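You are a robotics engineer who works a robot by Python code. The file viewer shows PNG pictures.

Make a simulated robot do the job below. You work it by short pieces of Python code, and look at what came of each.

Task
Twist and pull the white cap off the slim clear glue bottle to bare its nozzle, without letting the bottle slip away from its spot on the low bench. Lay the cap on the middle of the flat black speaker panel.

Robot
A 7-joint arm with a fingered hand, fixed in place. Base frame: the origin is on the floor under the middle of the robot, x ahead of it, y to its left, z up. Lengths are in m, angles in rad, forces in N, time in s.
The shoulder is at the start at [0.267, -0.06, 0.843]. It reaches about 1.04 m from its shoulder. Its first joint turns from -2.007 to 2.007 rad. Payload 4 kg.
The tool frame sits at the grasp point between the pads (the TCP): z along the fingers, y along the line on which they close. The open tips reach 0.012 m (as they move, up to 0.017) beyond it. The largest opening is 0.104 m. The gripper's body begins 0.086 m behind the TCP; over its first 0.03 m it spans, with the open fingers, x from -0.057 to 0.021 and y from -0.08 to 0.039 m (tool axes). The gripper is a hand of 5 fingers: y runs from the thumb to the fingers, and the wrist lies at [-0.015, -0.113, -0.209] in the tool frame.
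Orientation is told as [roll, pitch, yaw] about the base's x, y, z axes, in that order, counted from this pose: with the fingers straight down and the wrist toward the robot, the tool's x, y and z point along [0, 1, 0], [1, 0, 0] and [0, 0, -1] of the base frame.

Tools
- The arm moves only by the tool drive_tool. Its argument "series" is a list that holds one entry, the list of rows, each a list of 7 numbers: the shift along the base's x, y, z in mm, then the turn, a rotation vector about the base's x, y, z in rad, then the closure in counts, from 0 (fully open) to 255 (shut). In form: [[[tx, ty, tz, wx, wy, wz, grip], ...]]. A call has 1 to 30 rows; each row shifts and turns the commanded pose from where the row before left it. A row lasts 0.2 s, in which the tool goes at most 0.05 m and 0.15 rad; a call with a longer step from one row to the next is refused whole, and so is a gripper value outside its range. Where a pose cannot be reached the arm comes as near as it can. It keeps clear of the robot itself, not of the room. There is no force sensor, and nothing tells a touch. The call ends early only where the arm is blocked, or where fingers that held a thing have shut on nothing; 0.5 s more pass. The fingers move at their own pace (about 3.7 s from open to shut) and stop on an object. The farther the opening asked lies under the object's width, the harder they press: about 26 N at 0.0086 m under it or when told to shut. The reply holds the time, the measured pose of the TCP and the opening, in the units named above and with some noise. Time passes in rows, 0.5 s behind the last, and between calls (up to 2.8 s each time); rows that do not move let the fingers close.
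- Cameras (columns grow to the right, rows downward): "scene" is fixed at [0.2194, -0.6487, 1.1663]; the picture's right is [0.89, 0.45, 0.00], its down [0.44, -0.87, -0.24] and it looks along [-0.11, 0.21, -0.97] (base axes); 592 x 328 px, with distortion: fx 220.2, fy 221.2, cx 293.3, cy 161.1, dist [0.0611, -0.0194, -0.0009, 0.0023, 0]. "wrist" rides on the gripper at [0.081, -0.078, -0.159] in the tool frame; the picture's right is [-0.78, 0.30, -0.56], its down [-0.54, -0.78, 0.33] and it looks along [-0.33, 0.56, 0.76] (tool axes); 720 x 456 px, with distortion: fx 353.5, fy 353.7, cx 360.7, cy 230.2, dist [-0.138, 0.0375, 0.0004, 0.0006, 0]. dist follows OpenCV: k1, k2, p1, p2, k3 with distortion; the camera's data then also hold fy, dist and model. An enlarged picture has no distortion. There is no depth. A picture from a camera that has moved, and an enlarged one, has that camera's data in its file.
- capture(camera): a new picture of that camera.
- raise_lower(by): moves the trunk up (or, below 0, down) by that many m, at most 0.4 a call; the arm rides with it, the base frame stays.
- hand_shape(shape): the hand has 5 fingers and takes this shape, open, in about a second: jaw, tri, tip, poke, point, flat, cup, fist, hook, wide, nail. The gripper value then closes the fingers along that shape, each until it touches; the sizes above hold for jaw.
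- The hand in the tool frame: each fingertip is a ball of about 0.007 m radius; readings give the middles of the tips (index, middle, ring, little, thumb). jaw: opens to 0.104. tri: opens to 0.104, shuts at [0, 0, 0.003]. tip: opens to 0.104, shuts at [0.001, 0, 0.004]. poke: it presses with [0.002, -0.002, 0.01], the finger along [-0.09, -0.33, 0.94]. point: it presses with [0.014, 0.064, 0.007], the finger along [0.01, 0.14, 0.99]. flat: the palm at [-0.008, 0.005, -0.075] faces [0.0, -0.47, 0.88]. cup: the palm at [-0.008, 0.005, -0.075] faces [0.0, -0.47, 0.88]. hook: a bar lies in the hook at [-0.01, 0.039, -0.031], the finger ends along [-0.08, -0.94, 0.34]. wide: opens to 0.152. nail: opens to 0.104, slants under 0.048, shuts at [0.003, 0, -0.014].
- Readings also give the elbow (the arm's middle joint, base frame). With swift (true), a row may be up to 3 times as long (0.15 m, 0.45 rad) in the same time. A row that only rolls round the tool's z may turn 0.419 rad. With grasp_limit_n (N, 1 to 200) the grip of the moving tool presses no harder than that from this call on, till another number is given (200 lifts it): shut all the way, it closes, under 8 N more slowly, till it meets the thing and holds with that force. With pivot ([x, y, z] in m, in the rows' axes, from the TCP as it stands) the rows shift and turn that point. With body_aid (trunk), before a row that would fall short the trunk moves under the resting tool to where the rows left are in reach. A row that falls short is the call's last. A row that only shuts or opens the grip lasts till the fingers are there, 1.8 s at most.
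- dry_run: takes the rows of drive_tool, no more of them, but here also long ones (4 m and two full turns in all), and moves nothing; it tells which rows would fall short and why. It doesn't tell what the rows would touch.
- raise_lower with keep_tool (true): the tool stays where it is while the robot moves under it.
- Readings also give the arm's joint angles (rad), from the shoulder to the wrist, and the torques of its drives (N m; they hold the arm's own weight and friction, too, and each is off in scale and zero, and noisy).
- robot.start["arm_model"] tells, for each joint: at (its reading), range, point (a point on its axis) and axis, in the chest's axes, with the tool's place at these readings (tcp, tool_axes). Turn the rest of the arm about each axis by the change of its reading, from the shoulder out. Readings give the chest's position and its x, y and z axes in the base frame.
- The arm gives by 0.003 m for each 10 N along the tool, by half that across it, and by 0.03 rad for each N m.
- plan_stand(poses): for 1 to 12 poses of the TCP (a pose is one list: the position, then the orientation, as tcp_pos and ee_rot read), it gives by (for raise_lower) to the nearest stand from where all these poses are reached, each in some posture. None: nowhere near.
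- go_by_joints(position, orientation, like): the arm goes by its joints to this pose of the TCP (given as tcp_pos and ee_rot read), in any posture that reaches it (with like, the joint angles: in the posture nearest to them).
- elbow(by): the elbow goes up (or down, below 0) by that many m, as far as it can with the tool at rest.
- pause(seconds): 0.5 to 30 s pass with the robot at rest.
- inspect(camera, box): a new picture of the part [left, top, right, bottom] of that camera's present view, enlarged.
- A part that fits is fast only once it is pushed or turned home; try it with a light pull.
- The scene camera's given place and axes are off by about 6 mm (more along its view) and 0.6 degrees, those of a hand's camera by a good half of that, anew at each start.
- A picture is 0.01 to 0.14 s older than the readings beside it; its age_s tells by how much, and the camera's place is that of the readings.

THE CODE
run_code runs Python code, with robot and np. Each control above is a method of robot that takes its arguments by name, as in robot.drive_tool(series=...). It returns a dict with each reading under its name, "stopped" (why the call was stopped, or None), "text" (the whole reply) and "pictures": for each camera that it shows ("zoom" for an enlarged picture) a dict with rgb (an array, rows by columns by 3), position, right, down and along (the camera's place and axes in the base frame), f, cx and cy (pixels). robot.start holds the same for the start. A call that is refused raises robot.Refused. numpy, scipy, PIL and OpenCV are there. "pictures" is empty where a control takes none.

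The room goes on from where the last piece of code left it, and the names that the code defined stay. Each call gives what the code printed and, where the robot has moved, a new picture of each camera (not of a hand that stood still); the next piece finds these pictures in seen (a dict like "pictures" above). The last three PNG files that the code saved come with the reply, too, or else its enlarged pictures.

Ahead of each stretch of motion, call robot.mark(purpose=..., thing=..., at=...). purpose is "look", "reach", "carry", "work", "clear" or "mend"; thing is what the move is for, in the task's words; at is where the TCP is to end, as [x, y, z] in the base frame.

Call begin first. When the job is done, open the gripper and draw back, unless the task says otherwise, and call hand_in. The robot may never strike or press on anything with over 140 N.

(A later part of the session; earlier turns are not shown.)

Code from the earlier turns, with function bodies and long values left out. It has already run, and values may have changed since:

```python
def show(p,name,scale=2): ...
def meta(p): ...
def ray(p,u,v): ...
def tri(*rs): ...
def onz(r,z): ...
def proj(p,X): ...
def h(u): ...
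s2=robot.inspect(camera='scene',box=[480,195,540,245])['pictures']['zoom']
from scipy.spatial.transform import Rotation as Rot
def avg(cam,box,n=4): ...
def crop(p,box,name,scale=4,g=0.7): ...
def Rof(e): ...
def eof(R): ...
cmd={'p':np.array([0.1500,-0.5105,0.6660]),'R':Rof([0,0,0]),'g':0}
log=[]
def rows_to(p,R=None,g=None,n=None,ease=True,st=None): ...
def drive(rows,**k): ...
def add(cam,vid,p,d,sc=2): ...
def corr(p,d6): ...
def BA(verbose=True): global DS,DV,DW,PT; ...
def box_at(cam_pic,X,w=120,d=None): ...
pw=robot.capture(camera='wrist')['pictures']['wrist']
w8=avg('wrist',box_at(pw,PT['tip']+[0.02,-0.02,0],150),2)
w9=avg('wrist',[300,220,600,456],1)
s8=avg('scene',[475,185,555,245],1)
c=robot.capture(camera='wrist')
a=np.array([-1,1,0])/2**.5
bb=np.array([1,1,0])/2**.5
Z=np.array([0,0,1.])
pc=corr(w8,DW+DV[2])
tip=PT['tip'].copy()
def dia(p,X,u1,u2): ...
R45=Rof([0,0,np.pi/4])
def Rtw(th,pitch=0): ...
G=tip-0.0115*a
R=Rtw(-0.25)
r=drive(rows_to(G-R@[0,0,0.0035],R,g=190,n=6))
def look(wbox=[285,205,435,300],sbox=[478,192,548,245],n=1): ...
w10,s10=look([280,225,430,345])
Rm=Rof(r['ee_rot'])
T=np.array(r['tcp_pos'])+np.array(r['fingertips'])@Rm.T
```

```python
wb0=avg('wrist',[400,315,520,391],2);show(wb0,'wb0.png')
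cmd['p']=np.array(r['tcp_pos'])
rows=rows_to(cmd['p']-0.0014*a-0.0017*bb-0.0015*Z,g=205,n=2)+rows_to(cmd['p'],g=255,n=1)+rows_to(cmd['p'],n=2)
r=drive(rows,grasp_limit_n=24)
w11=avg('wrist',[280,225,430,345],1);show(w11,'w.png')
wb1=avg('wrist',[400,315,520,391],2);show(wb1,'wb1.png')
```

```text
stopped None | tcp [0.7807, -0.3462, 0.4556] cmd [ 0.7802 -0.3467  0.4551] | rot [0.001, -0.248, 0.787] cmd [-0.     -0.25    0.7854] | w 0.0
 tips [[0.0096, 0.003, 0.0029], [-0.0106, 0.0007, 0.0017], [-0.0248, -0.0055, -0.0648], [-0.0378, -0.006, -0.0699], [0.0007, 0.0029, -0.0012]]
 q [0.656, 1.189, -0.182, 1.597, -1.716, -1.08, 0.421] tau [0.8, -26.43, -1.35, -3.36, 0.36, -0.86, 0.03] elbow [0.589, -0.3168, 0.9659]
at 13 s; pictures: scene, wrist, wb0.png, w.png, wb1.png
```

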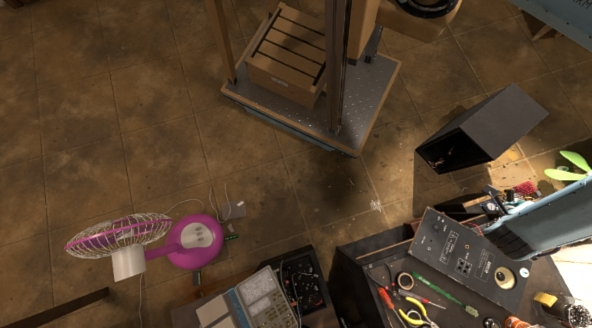

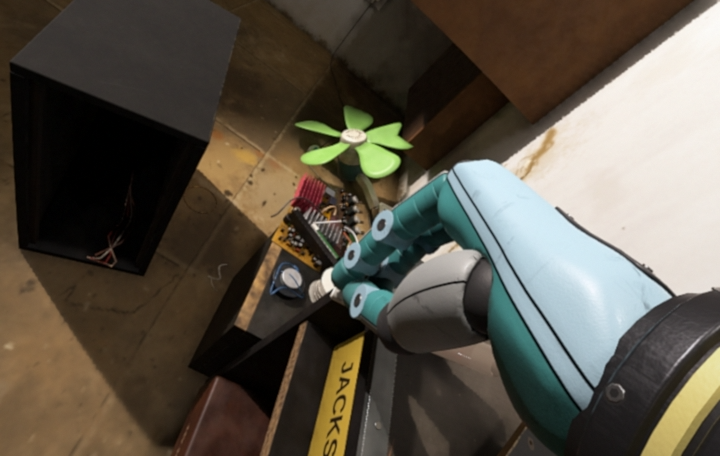

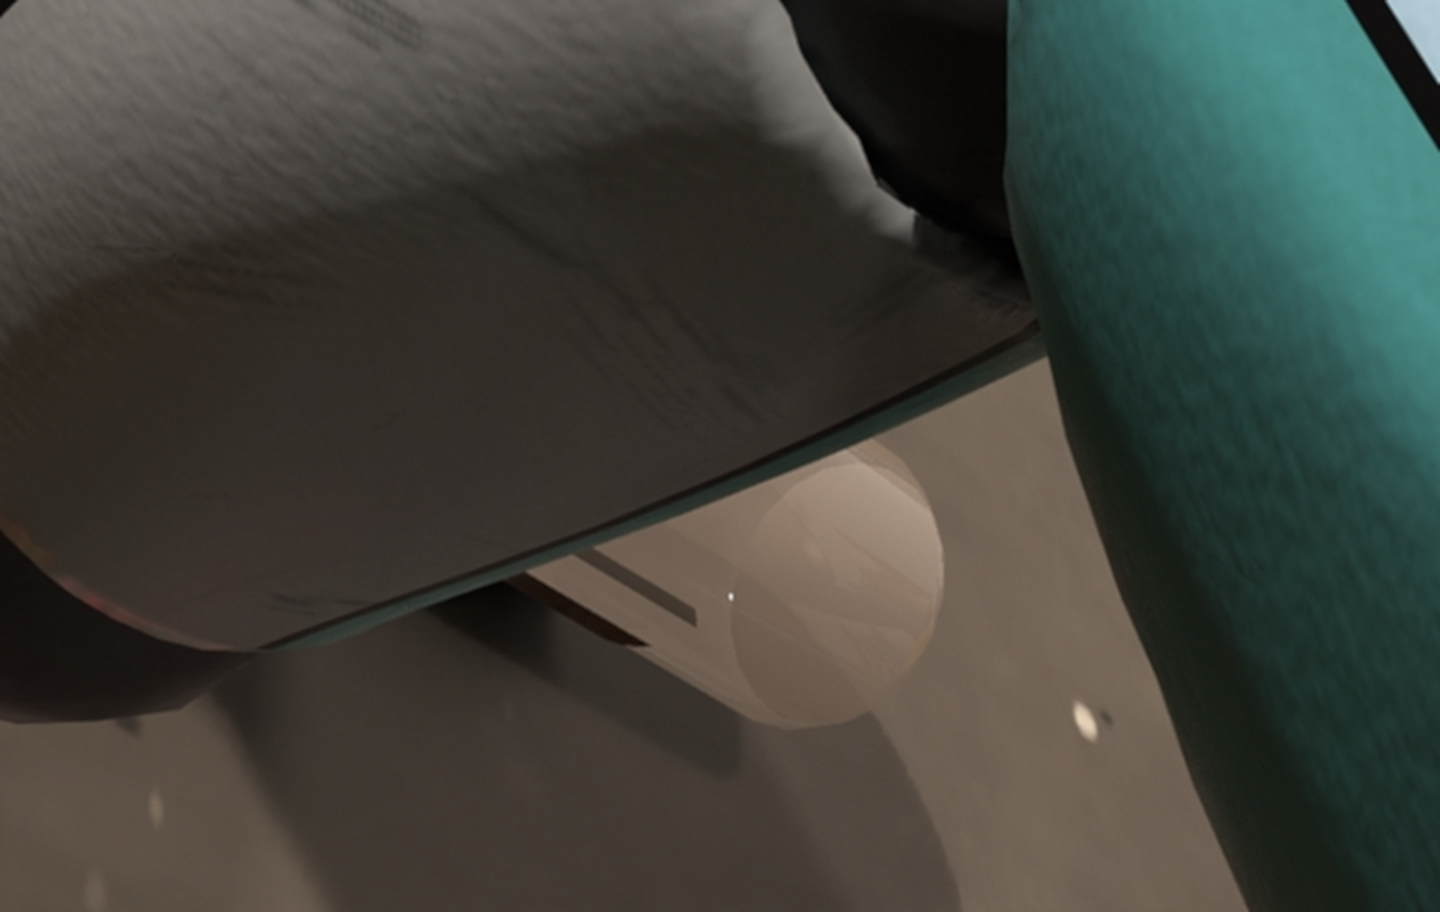

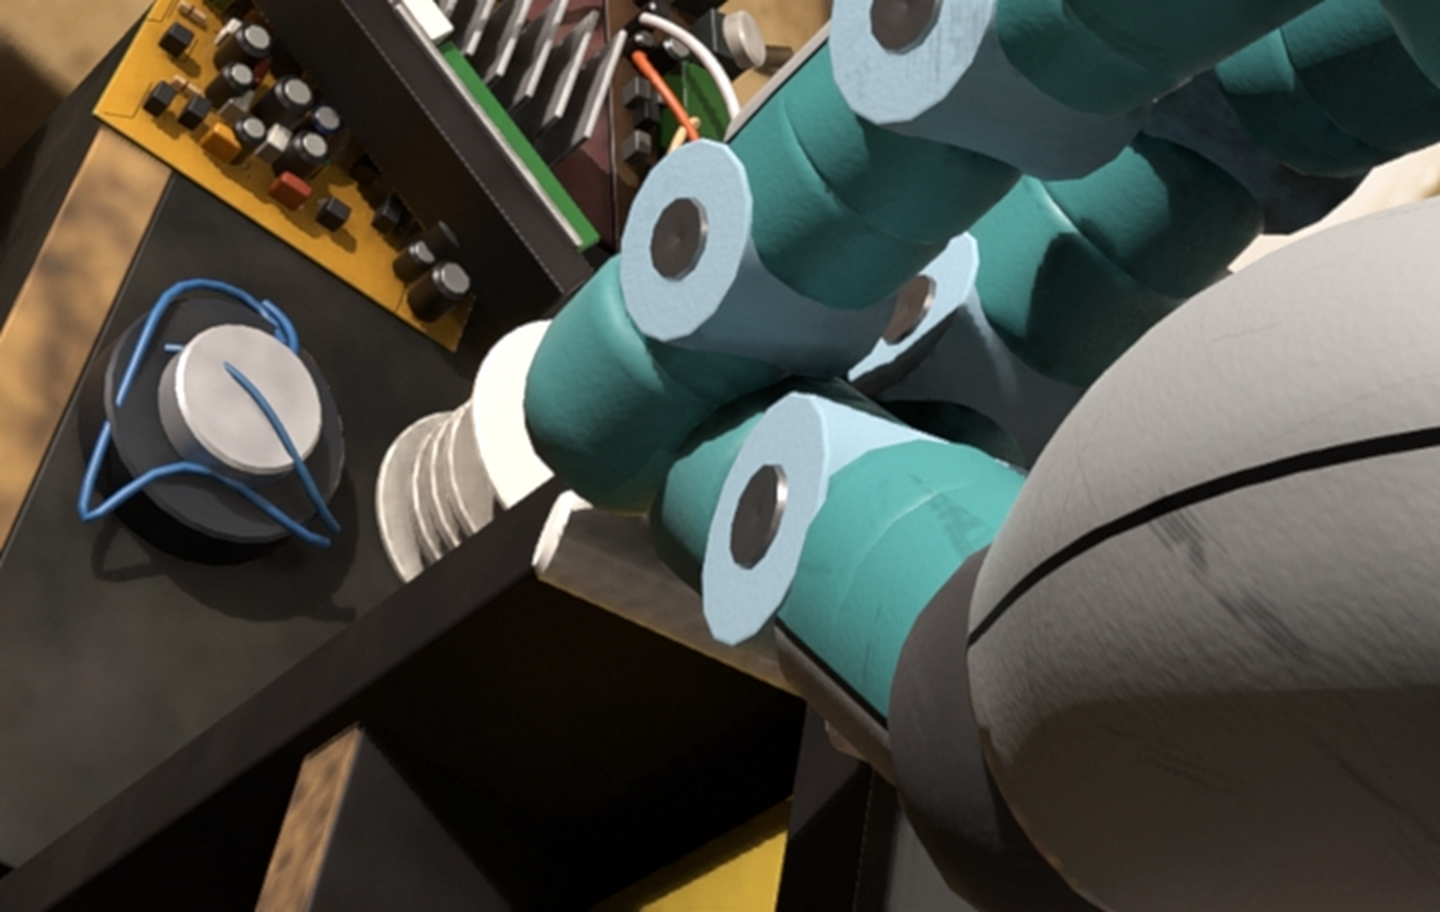

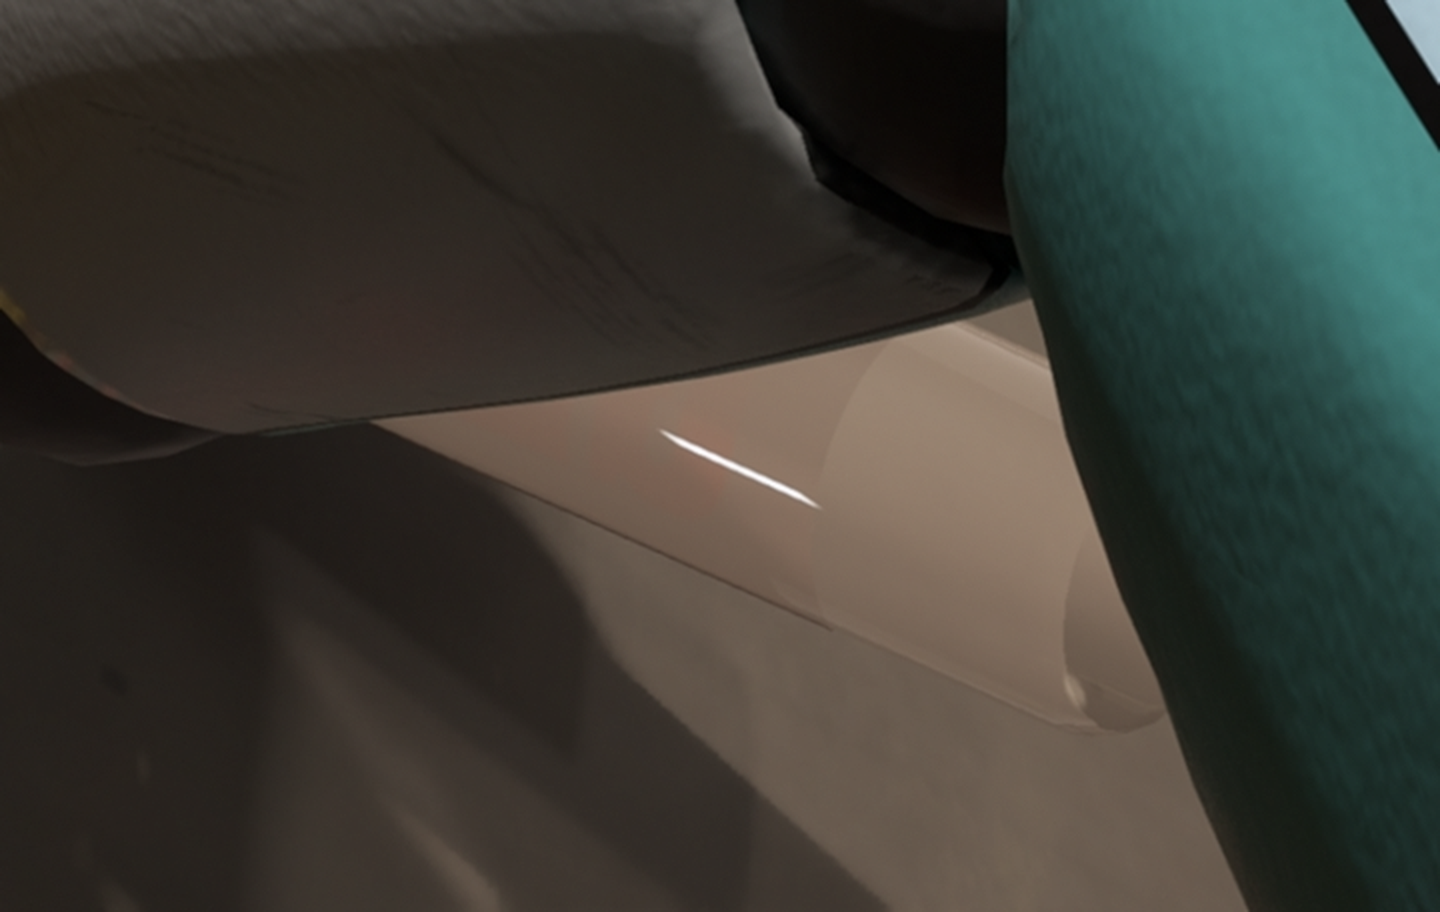

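```python
tip0=tip.copy()
def loc(X): X=np.array(X)-tip0; return np.array([X@a,X@bb,X[2]])*1000
def along_ray(p,uv,zs):
    o,d=ray(corr(p,DW),h(uv[0]),h(uv[1]))
    for z in zs:
        X=onz((o,d),tip0[2]+z/1000);print('  ',loc(X).round(1),'depth',round((X-o)@p['along']*1000,1))
print('tip');along_ray(w11,(557,535),[0,-5,-10,-15,-20])
print('base before');along_ray(wb0,(838,588),[0])
print('base now');along_ray(wb1,(1165,580),[0,10,20,30])
Rm=Rof(r['ee_rot']);T=np.array(r['tcp_pos'])+np.array(r['fingertips'])@Rm.T
for t in T: print(loc(t))
w12=avg('wrist',[300,230,540,420],3);show(w12,'w.png')
s12=avg('scene',[470,185,570,265],1);show(s12,'s.png')
```

```text
tip
   [ 1.4 -8.6  0. ] depth 187.3
   [-1.1 -4.7 -5. ] depth 194.0
   [ -3.5  -0.7 -10. ] depth 200.7
   [ -6.    3.2 -15. ] depth 207.4
   [ -8.5   7.2 -20. ] depth 214.1
base before
   [-112.4    1.7    0. ] depth 232.2
base now
   [-146.8   14.4    0. ] depth 253.2
   [-131.3    4.8   10. ] depth 235.1
   [-115.7   -4.7   20. ] depth 217.0
   [-100.2  -14.3   30. ] depth 198.9
[-2.2514  2.7977  2.0875]
[-22.4566   0.3108   2.6666]
[-36.7588 -21.9966  65.5964]
[-49.7667 -23.7091  70.405 ]
[-11.1572   1.7108   6.0289]
at 13 s; pictures: w.png, s.png
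```

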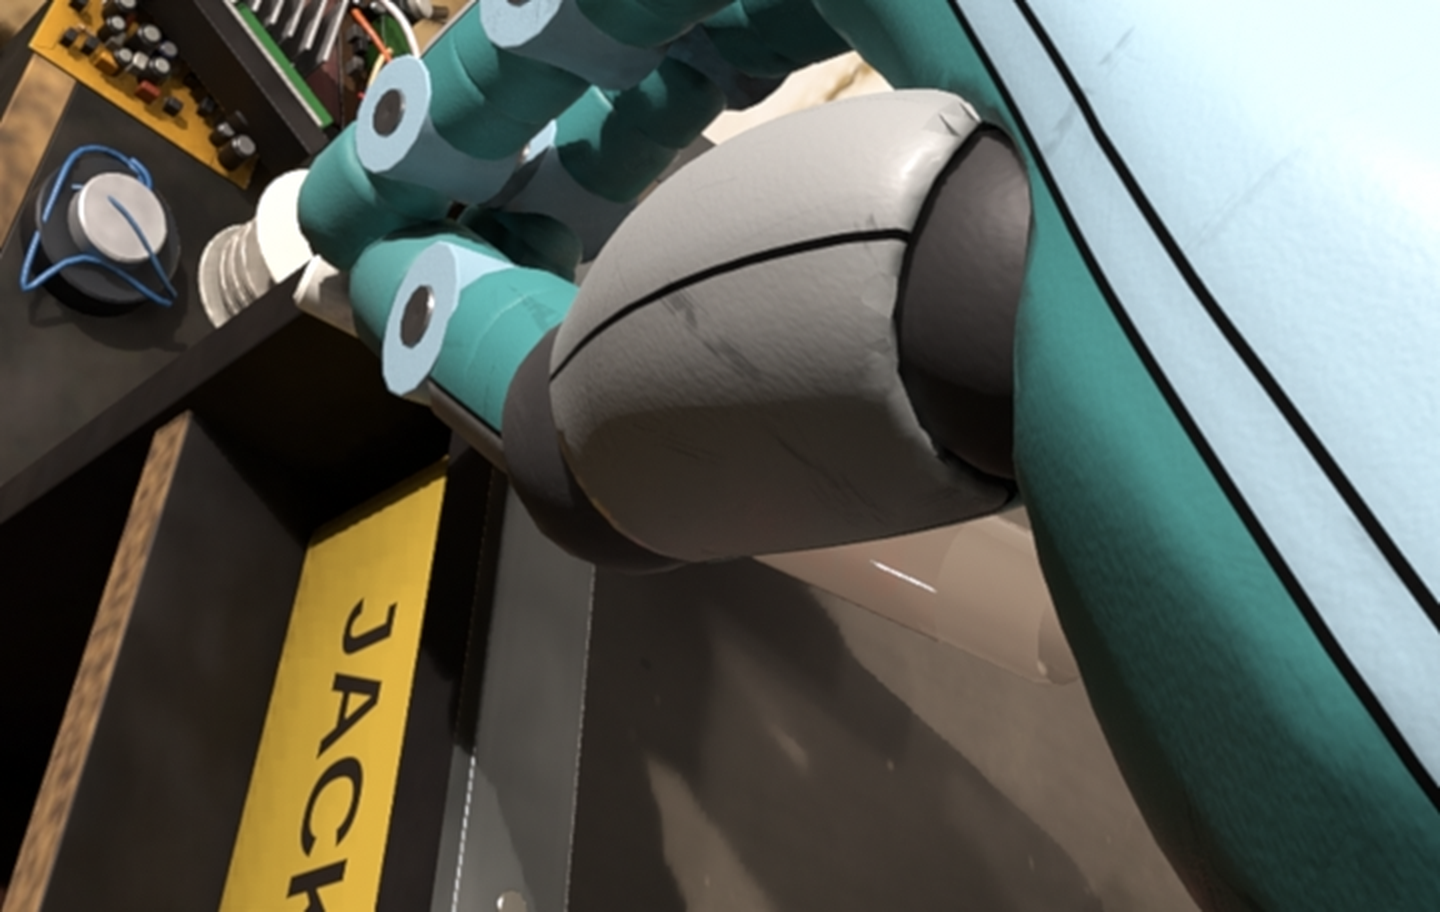

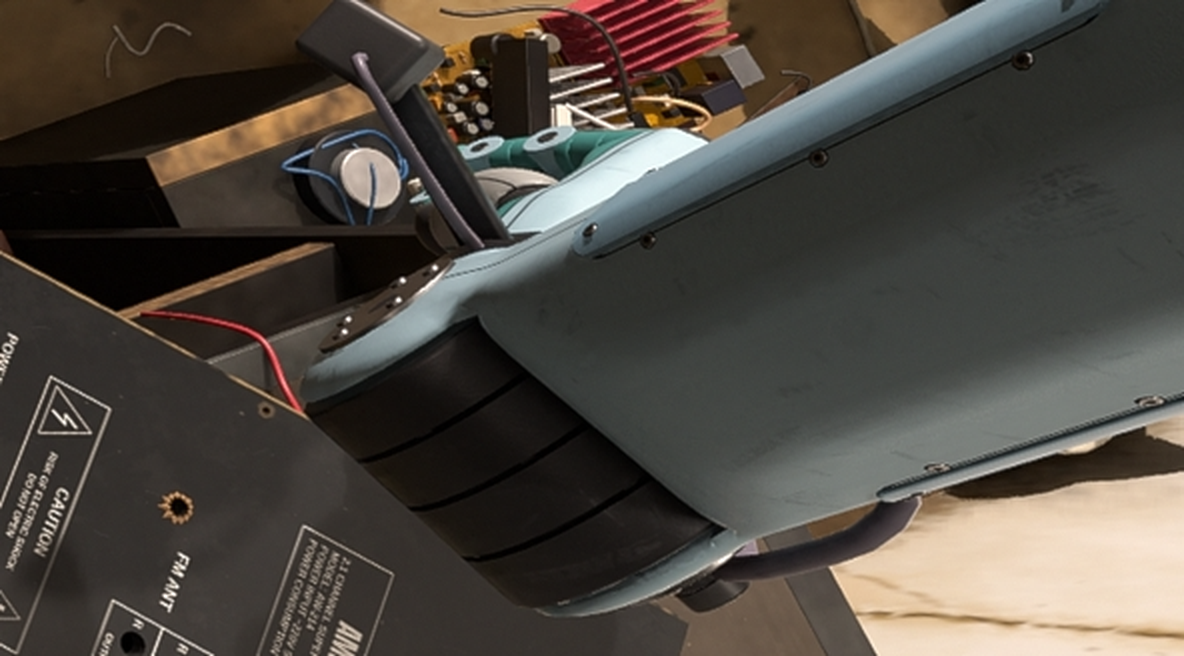

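```python
def tool_ray(p,rr,uv,x):
    o,d=ray(corr(p,DW),h(uv[0]),h(uv[1]));Rm=Rof(rr['ee_rot'])
    o=Rm.T@(o-rr['tcp_pos']);d=Rm.T@d
    return (o+d*(x-o[0])/d[0])*1000
print('open thumb IP',tool_ray(w10,log[-2],(643,830),0.0095),'index DIP',tool_ray(w10,log[-2],(768,32),0.016))
print('shut thumb IP',tool_ray(w11,log[-1],(758,515),0.0105),'index DIP',tool_ray(w11,log[-1],(680,238),0.018),'PIP',tool_ray(w11,log[-1],(903,10),0.019))
robot.mark(purpose='mend',thing='glue bottle',at=[0.7807,-0.3462,0.468])
cmd['p']=np.array(r['tcp_pos'])
rows=rows_to(cmd['p']+0.0125*Z,n=7,ease=False)+rows_to(cmd['p'],n=1)+rows_to(cmd['p'],g=190,n=1)
r=drive(rows)
w13,s13=look([280,225,520,410],[470,185,570,265])
```

```text
open thumb IP [  9.5    -30.7924 -17.8317] index DIP [16.     32.2274 -6.78  ]
shut thumb IP [ 10.5    -10.6365 -20.8917] index DIP [ 18.      10.1109 -10.2281] PIP [ 19.      20.0314 -33.5658]
stopped stopped in row 5: the held thing left the tool; the commanded pose is now the measured one | tcp [0.7795, -0.3464, 0.4633] cmd [ 0.7807 -0.3462  0.4681] | rot [0.001, -0.248, 0.787] cmd [-0.     -0.25    0.7854] | w 0.0
 tips [[0.0089, 0.0016, 0.0043], [-0.0087, 0.0028, 0.0031], [-0.0258, -0.0065, -0.0565], [-0.0368, -0.0081, -0.0619], [0.0006, -0.0046, 0.0025]]
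 q [0.654, 1.173, -0.185, 1.607, -1.721, -1.084, 0.428] tau [1.28, -27.39, -1.77, -2.9, 0.36, -1.04, -0.09] elbow [0.5879, -0.313, 0.9711]
at 15 s; pictures: scene, wrist, w.png, s.png
```

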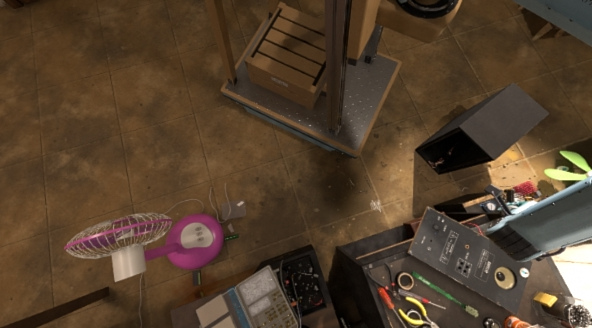

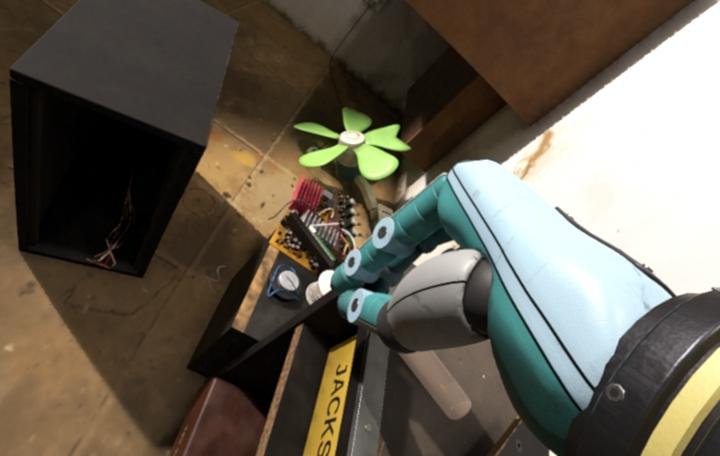

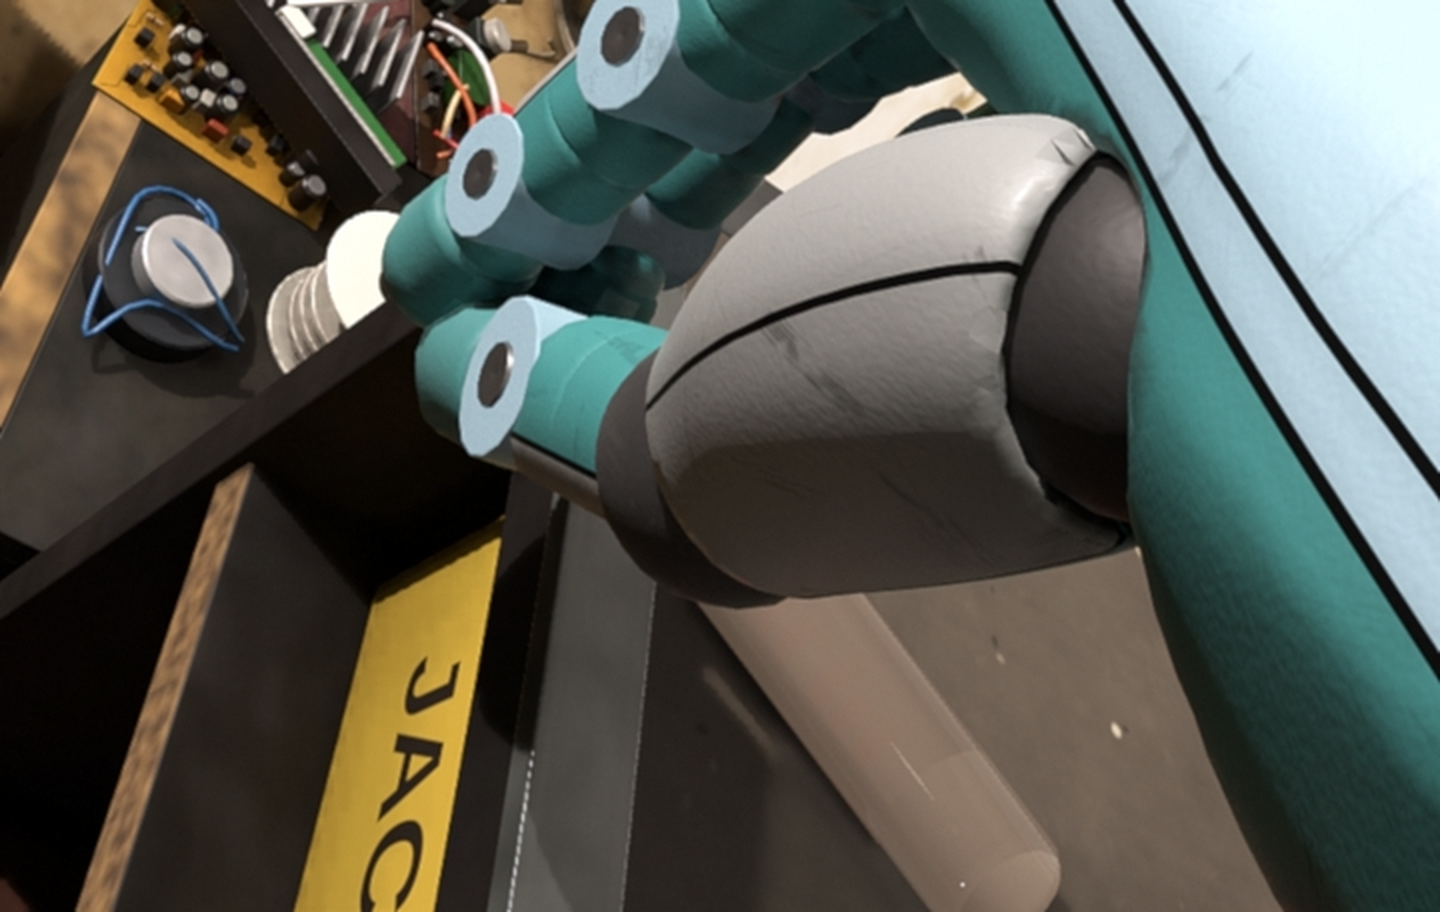

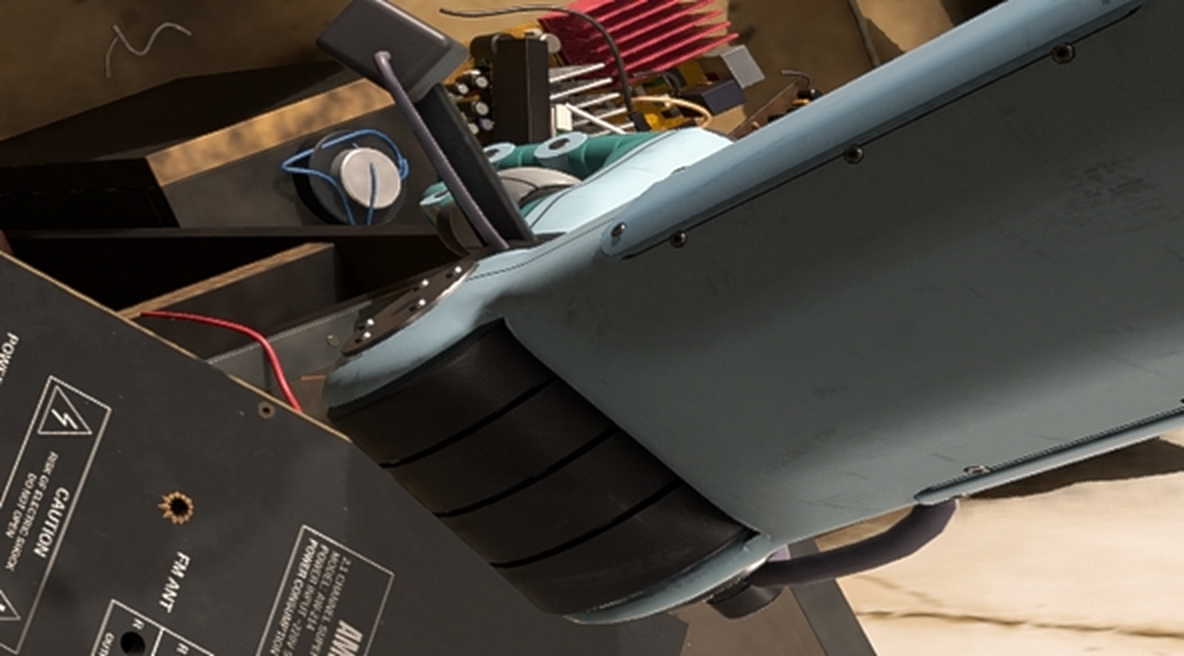

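```python
print('base');along_ray(w13,(995,880),[0,5,10])
print('mid');along_ray(w13,(790,610),[0,5,10])
Rm=Rof(r['ee_rot']);T=np.array(r['tcp_pos'])+np.array(r['fingertips'])@Rm.T
for t in T: print(loc(t))
w14=avg('wrist',[360,330,520,440],4);crop(w14,[0,0,720,456],'w.png',2,0.7)
w15=avg('wrist',[310,255,430,345],4);crop(w15,[0,0,720,456],'w2.png',2,0.7)
```

```text
base
   [-104.4  -31.1    0. ] depth 210.1
   [-98.4 -34.1   5. ] depth 202.9
   [-92.4 -37.2  10. ] depth 195.6
mid
   [-67.2 -10.7   0. ] depth 212.6
   [-62.4 -14.4   5. ] depth 205.2
   [-57.7 -18.2  10. ] depth 197.9
[-2.2445  0.7955  8.086 ]
[-19.8443   1.6968   9.5268]
[-37.0417 -21.9167  65.0039]
[-48.0517 -24.773   69.8353]
[-10.5566  -5.6413   8.301 ]
at 15 s; pictures: w.png, w2.png
```

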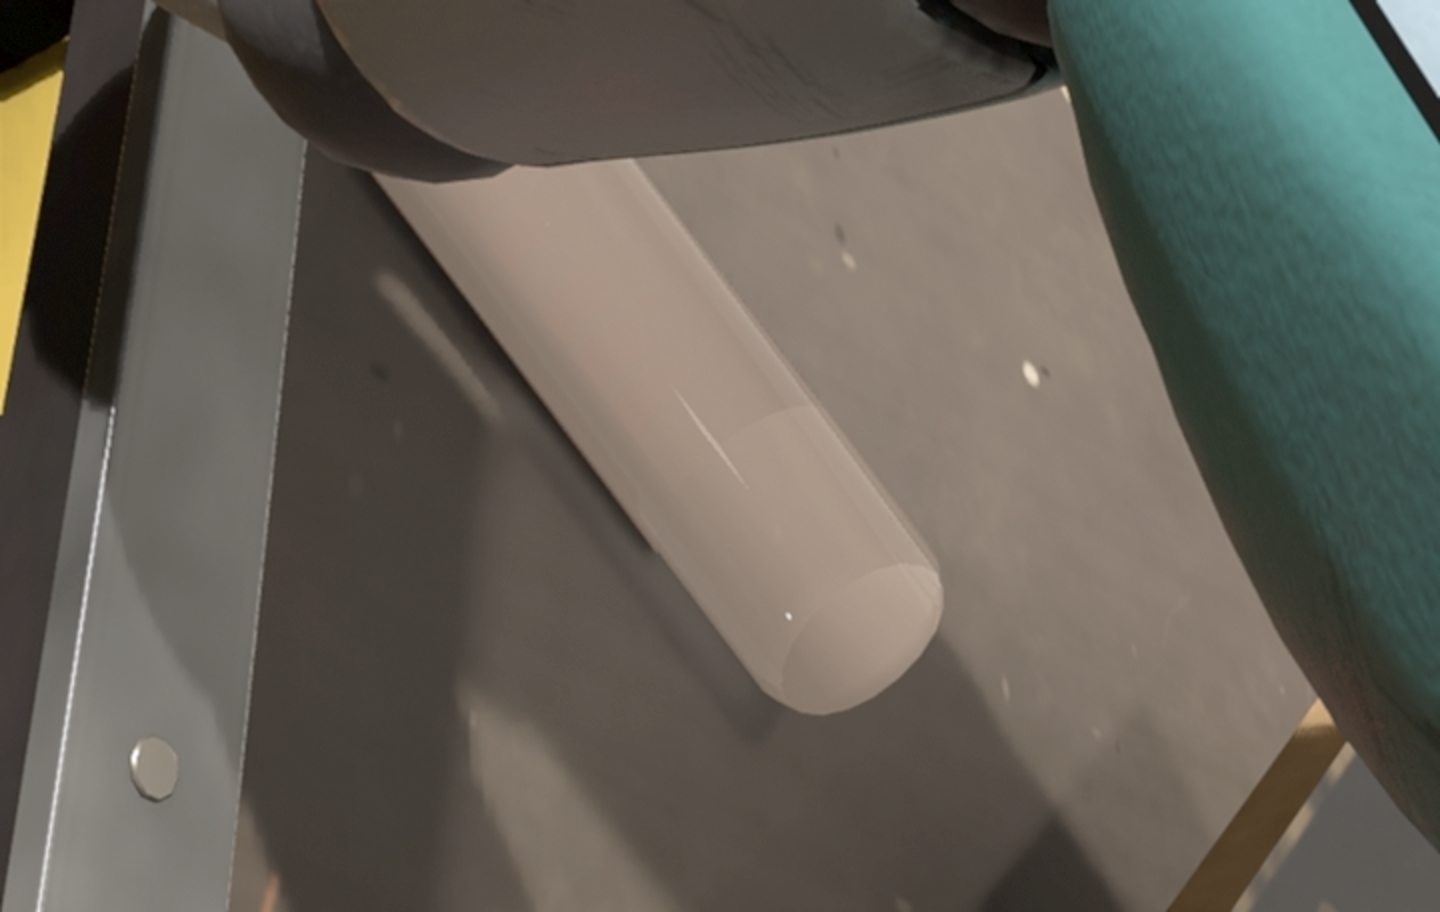

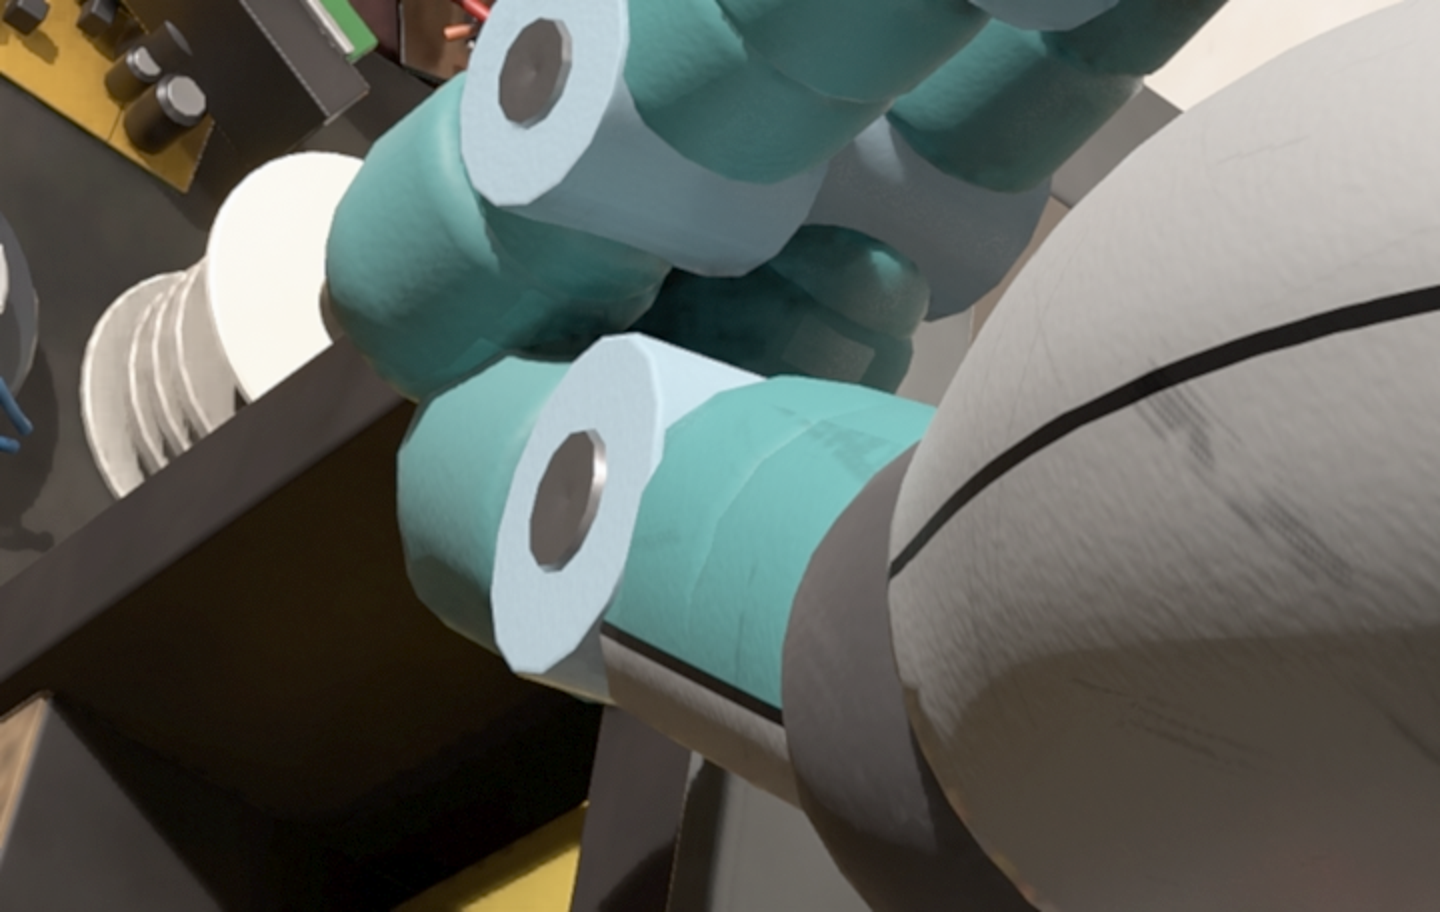

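```python
def W(aa,b_,z): return tip0+(aa*a+b_*bb+z*Z)/1000
def RH(psi,th=0,tilt=0):
    # psi: bottle axis turned from a toward b ; th: twist about axis ; tilt: cap end down
    return Rot.from_rotvec(-Z*psi).as_matrix()@R45@Rot.from_rotvec([0,-tilt,0]).as_matrix()@Rot.from_rotvec([th,0,0]).as_matrix()
print(RH(0.49)[:,0]@a,RH(0.49)[:,0]@bb,RH(0,0,0.2)[:,0])
def tipsloc(r):
    Rm=Rof(r['ee_rot']);T=np.array(r['tcp_pos'])+np.array(r['fingertips'])@Rm.T
    print(' tcp loc',loc(r['tcp_pos']).round(1),'idx',loc(T[0]).round(1),'mid',loc(T[1]).round(1),'thumb',loc(T[4]).round(1));return T
robot.mark(purpose='mend',thing='white cap',at=[float(x) for x in W(-18,15,27)])
cmd['p']=np.array(r['tcp_pos']);cmd['R']=Rof(r['ee_rot']);cmd['g']=255
rows=rows_to(cmd['p']+0.013*Z-0.005*bb+0.002*a,n=3)+rows_to(W(-18,15,27),RH(0.49),g=180,n=7)
r=drive(rows);T=tipsloc(r)
w16,s16=look([280,225,460,360],[475,188,555,248],2)
```

```text
0.8823328586101215 0.47062588817115797 [-0.693   0.693  -0.1987]
stopped None | tcp [0.7953, -0.3391, 0.4779] cmd [ 0.7962 -0.3394  0.4784] | rot [-0.001, 0.001, 0.298] cmd [0.     0.     0.2954] | w 0.0317
 tips [[0.0094, 0.0214, 0.0031], [-0.009, 0.0217, 0.0037], [-0.0258, -0.0065, -0.0565], [-0.0356, -0.0076, -0.0625], [0.0002, -0.0233, 0.003]]
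 q [0.499, 1.023, -0.204, 1.817, -1.342, -0.667, 0.583] tau [0.94, -25.8, -1.8, -2.97, 0.22, -0.63, 0.03] elbow [0.5985, -0.2507, 1.0273]
 tcp loc [-17.2  14.5  26.5] idx [-18.9  37.8  23.3] mid [-35.3  29.5  22.7] thumb [-6.1 -6.  23.5]
at 18 s; pictures: scene, wrist, w.png, s.png
```

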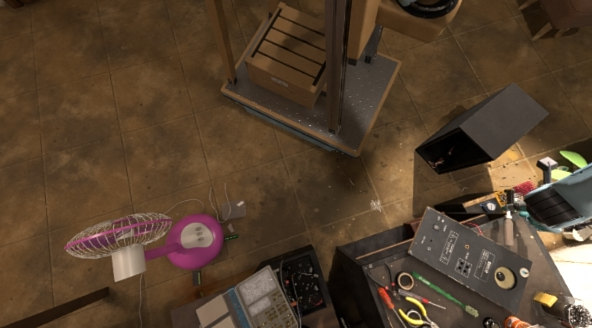

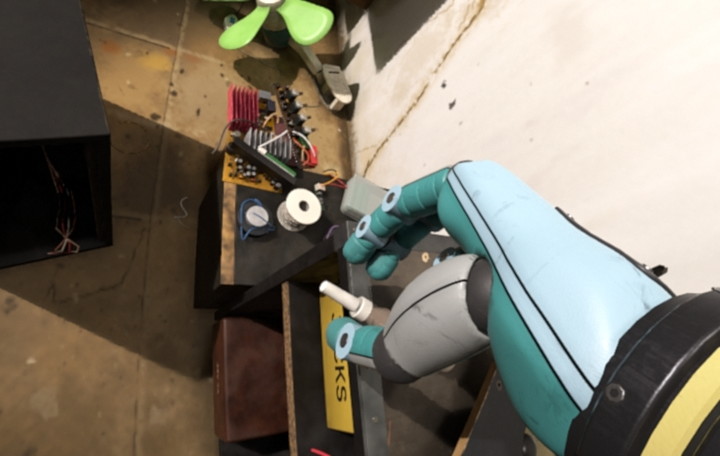

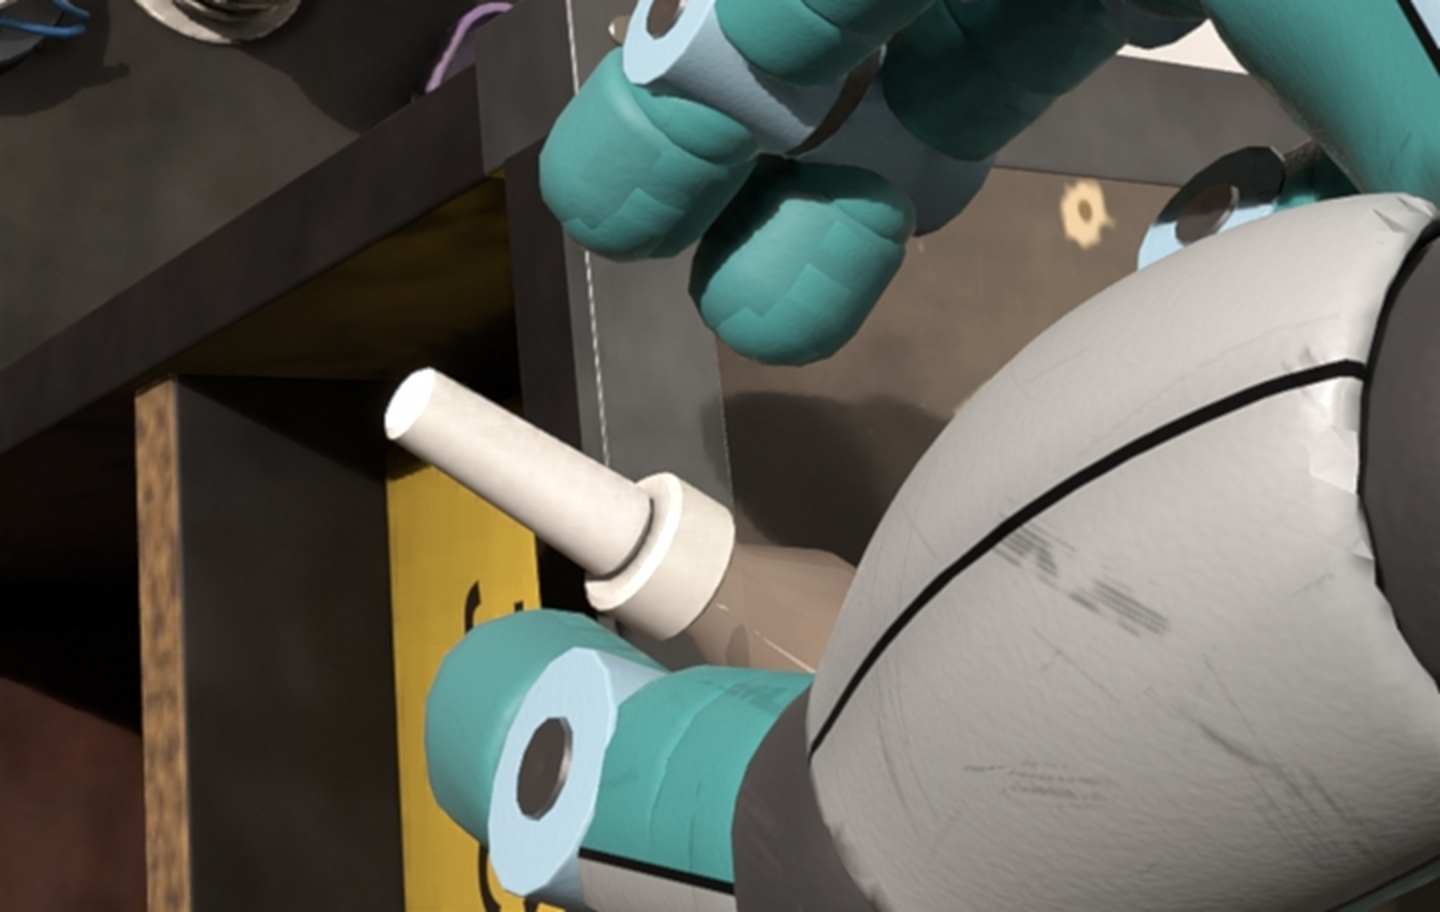

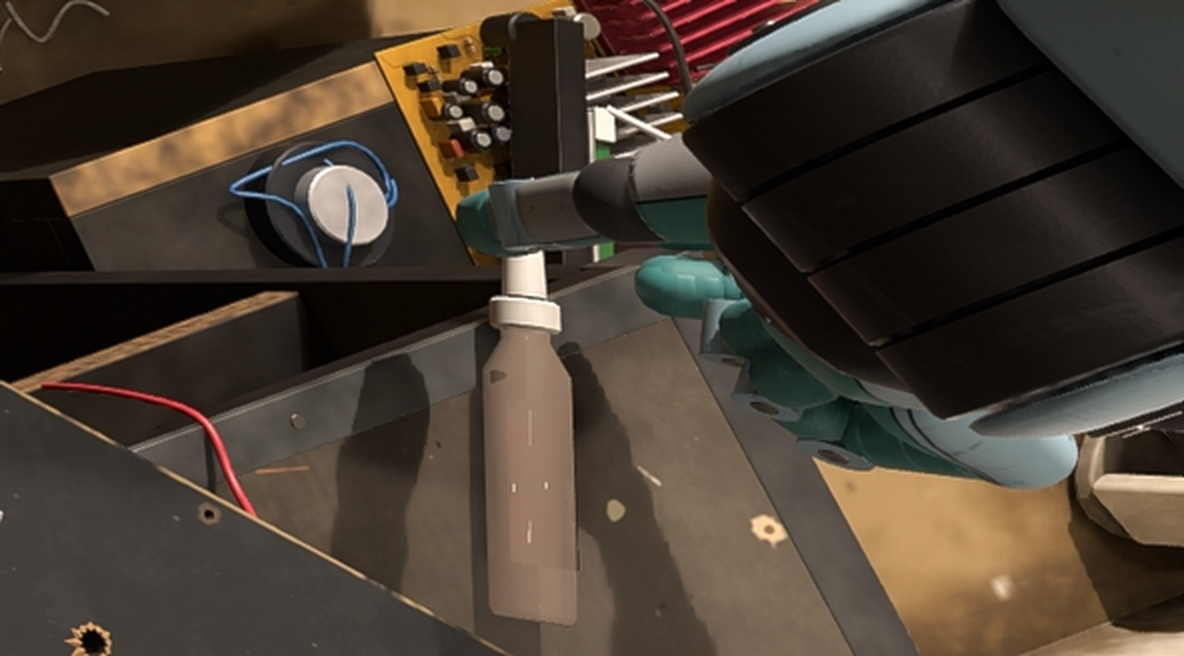

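```python
add('w',3,w16,dict(stain=(1086,211),c0=(632,541),c1=(692,575)))
add('s',0,s16,dict(c0=(526,301),c1=(526,328)))
add('w',4,w10,dict(tip=(606,468)))
add('w',5,w14,dict(rivet=(154,768),dk=(379,371)))
BA(False);print(DS,DW)
for n in PT: print(n,loc(PT[n]).round(1))
print(proj(corr(w16,DW),T[[0,1,4]])*2, proj(corr(s16,DS),T[[0,1,4]])*2,s16['f'],w16['f'])
for n,uv in dict(tip=(409,402),capbase=(614,530),c0=(632,541),c1=(692,575)).items():
    print(n);along_ray(w16,uv,[0])
for n,uv in dict(c0=(526,301),base=(533,619)).items():
    print(n,loc(onz(ray(corr(s16,DS),h(uv[0]),h(uv[1])),tip0[2])))
print('orig base',loc(onz(ray(corr(s2,DS),h(711),h(617)),tip0[2])))
w17=avg('wrist',[300,265,420,341],3);show(w17,'w.png')
s17=avg('scene',[490,198,540,245],3);crop(s17,[150,20,450,200],'s.png',5,1)
```

```text
[ 0.0007  0.0018 -0.0057 -0.003   0.001   0.002 ] [-0.0001  0.0022 -0.0006  0.0032 -0.0011 -0.0023]
ant [ -69.7 -164.3   24.9]
c0 [-35.    9.8   0.6]
c1 [-41.8   6.5   0.1]
dk [-64.9 -24.5 -10.2]
ph [ -50.2 -119.5   24.9]
ph2 [-130.1  -50.9   24.9]
rivet [-46.9 -59.5  -9.4]
scr [-90.8  26.9 -10.1]
speck [-111.5  -20.   -10.3]
stain [-113.5   50.7   -9.8]
tip [-0.8 -0.5  0.7]
[[585.505  178.0067]
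 [742.7803 281.934 ]
 [499.3654 701.1204]] [[660.5128 209.3518]
 [663.4901 277.6489]
 [495.3274 215.0493]] 1251.6 1162.6
tip
   [-12.8  22.9   0. ] depth 213.3
capbase
   [-34.   11.1   0. ] depth 221.1
c0
   [-35.9  10.1   0. ] depth 221.8
c1
   [-42.5   6.7   0. ] depth 224.4
c0 [-35.3596  10.4349   0.    ]
base [-110.2439  -31.4552    0.    ]
orig base [-112.738     0.0257    0.    ]
at 18 s; pictures: w.png, s.png
```

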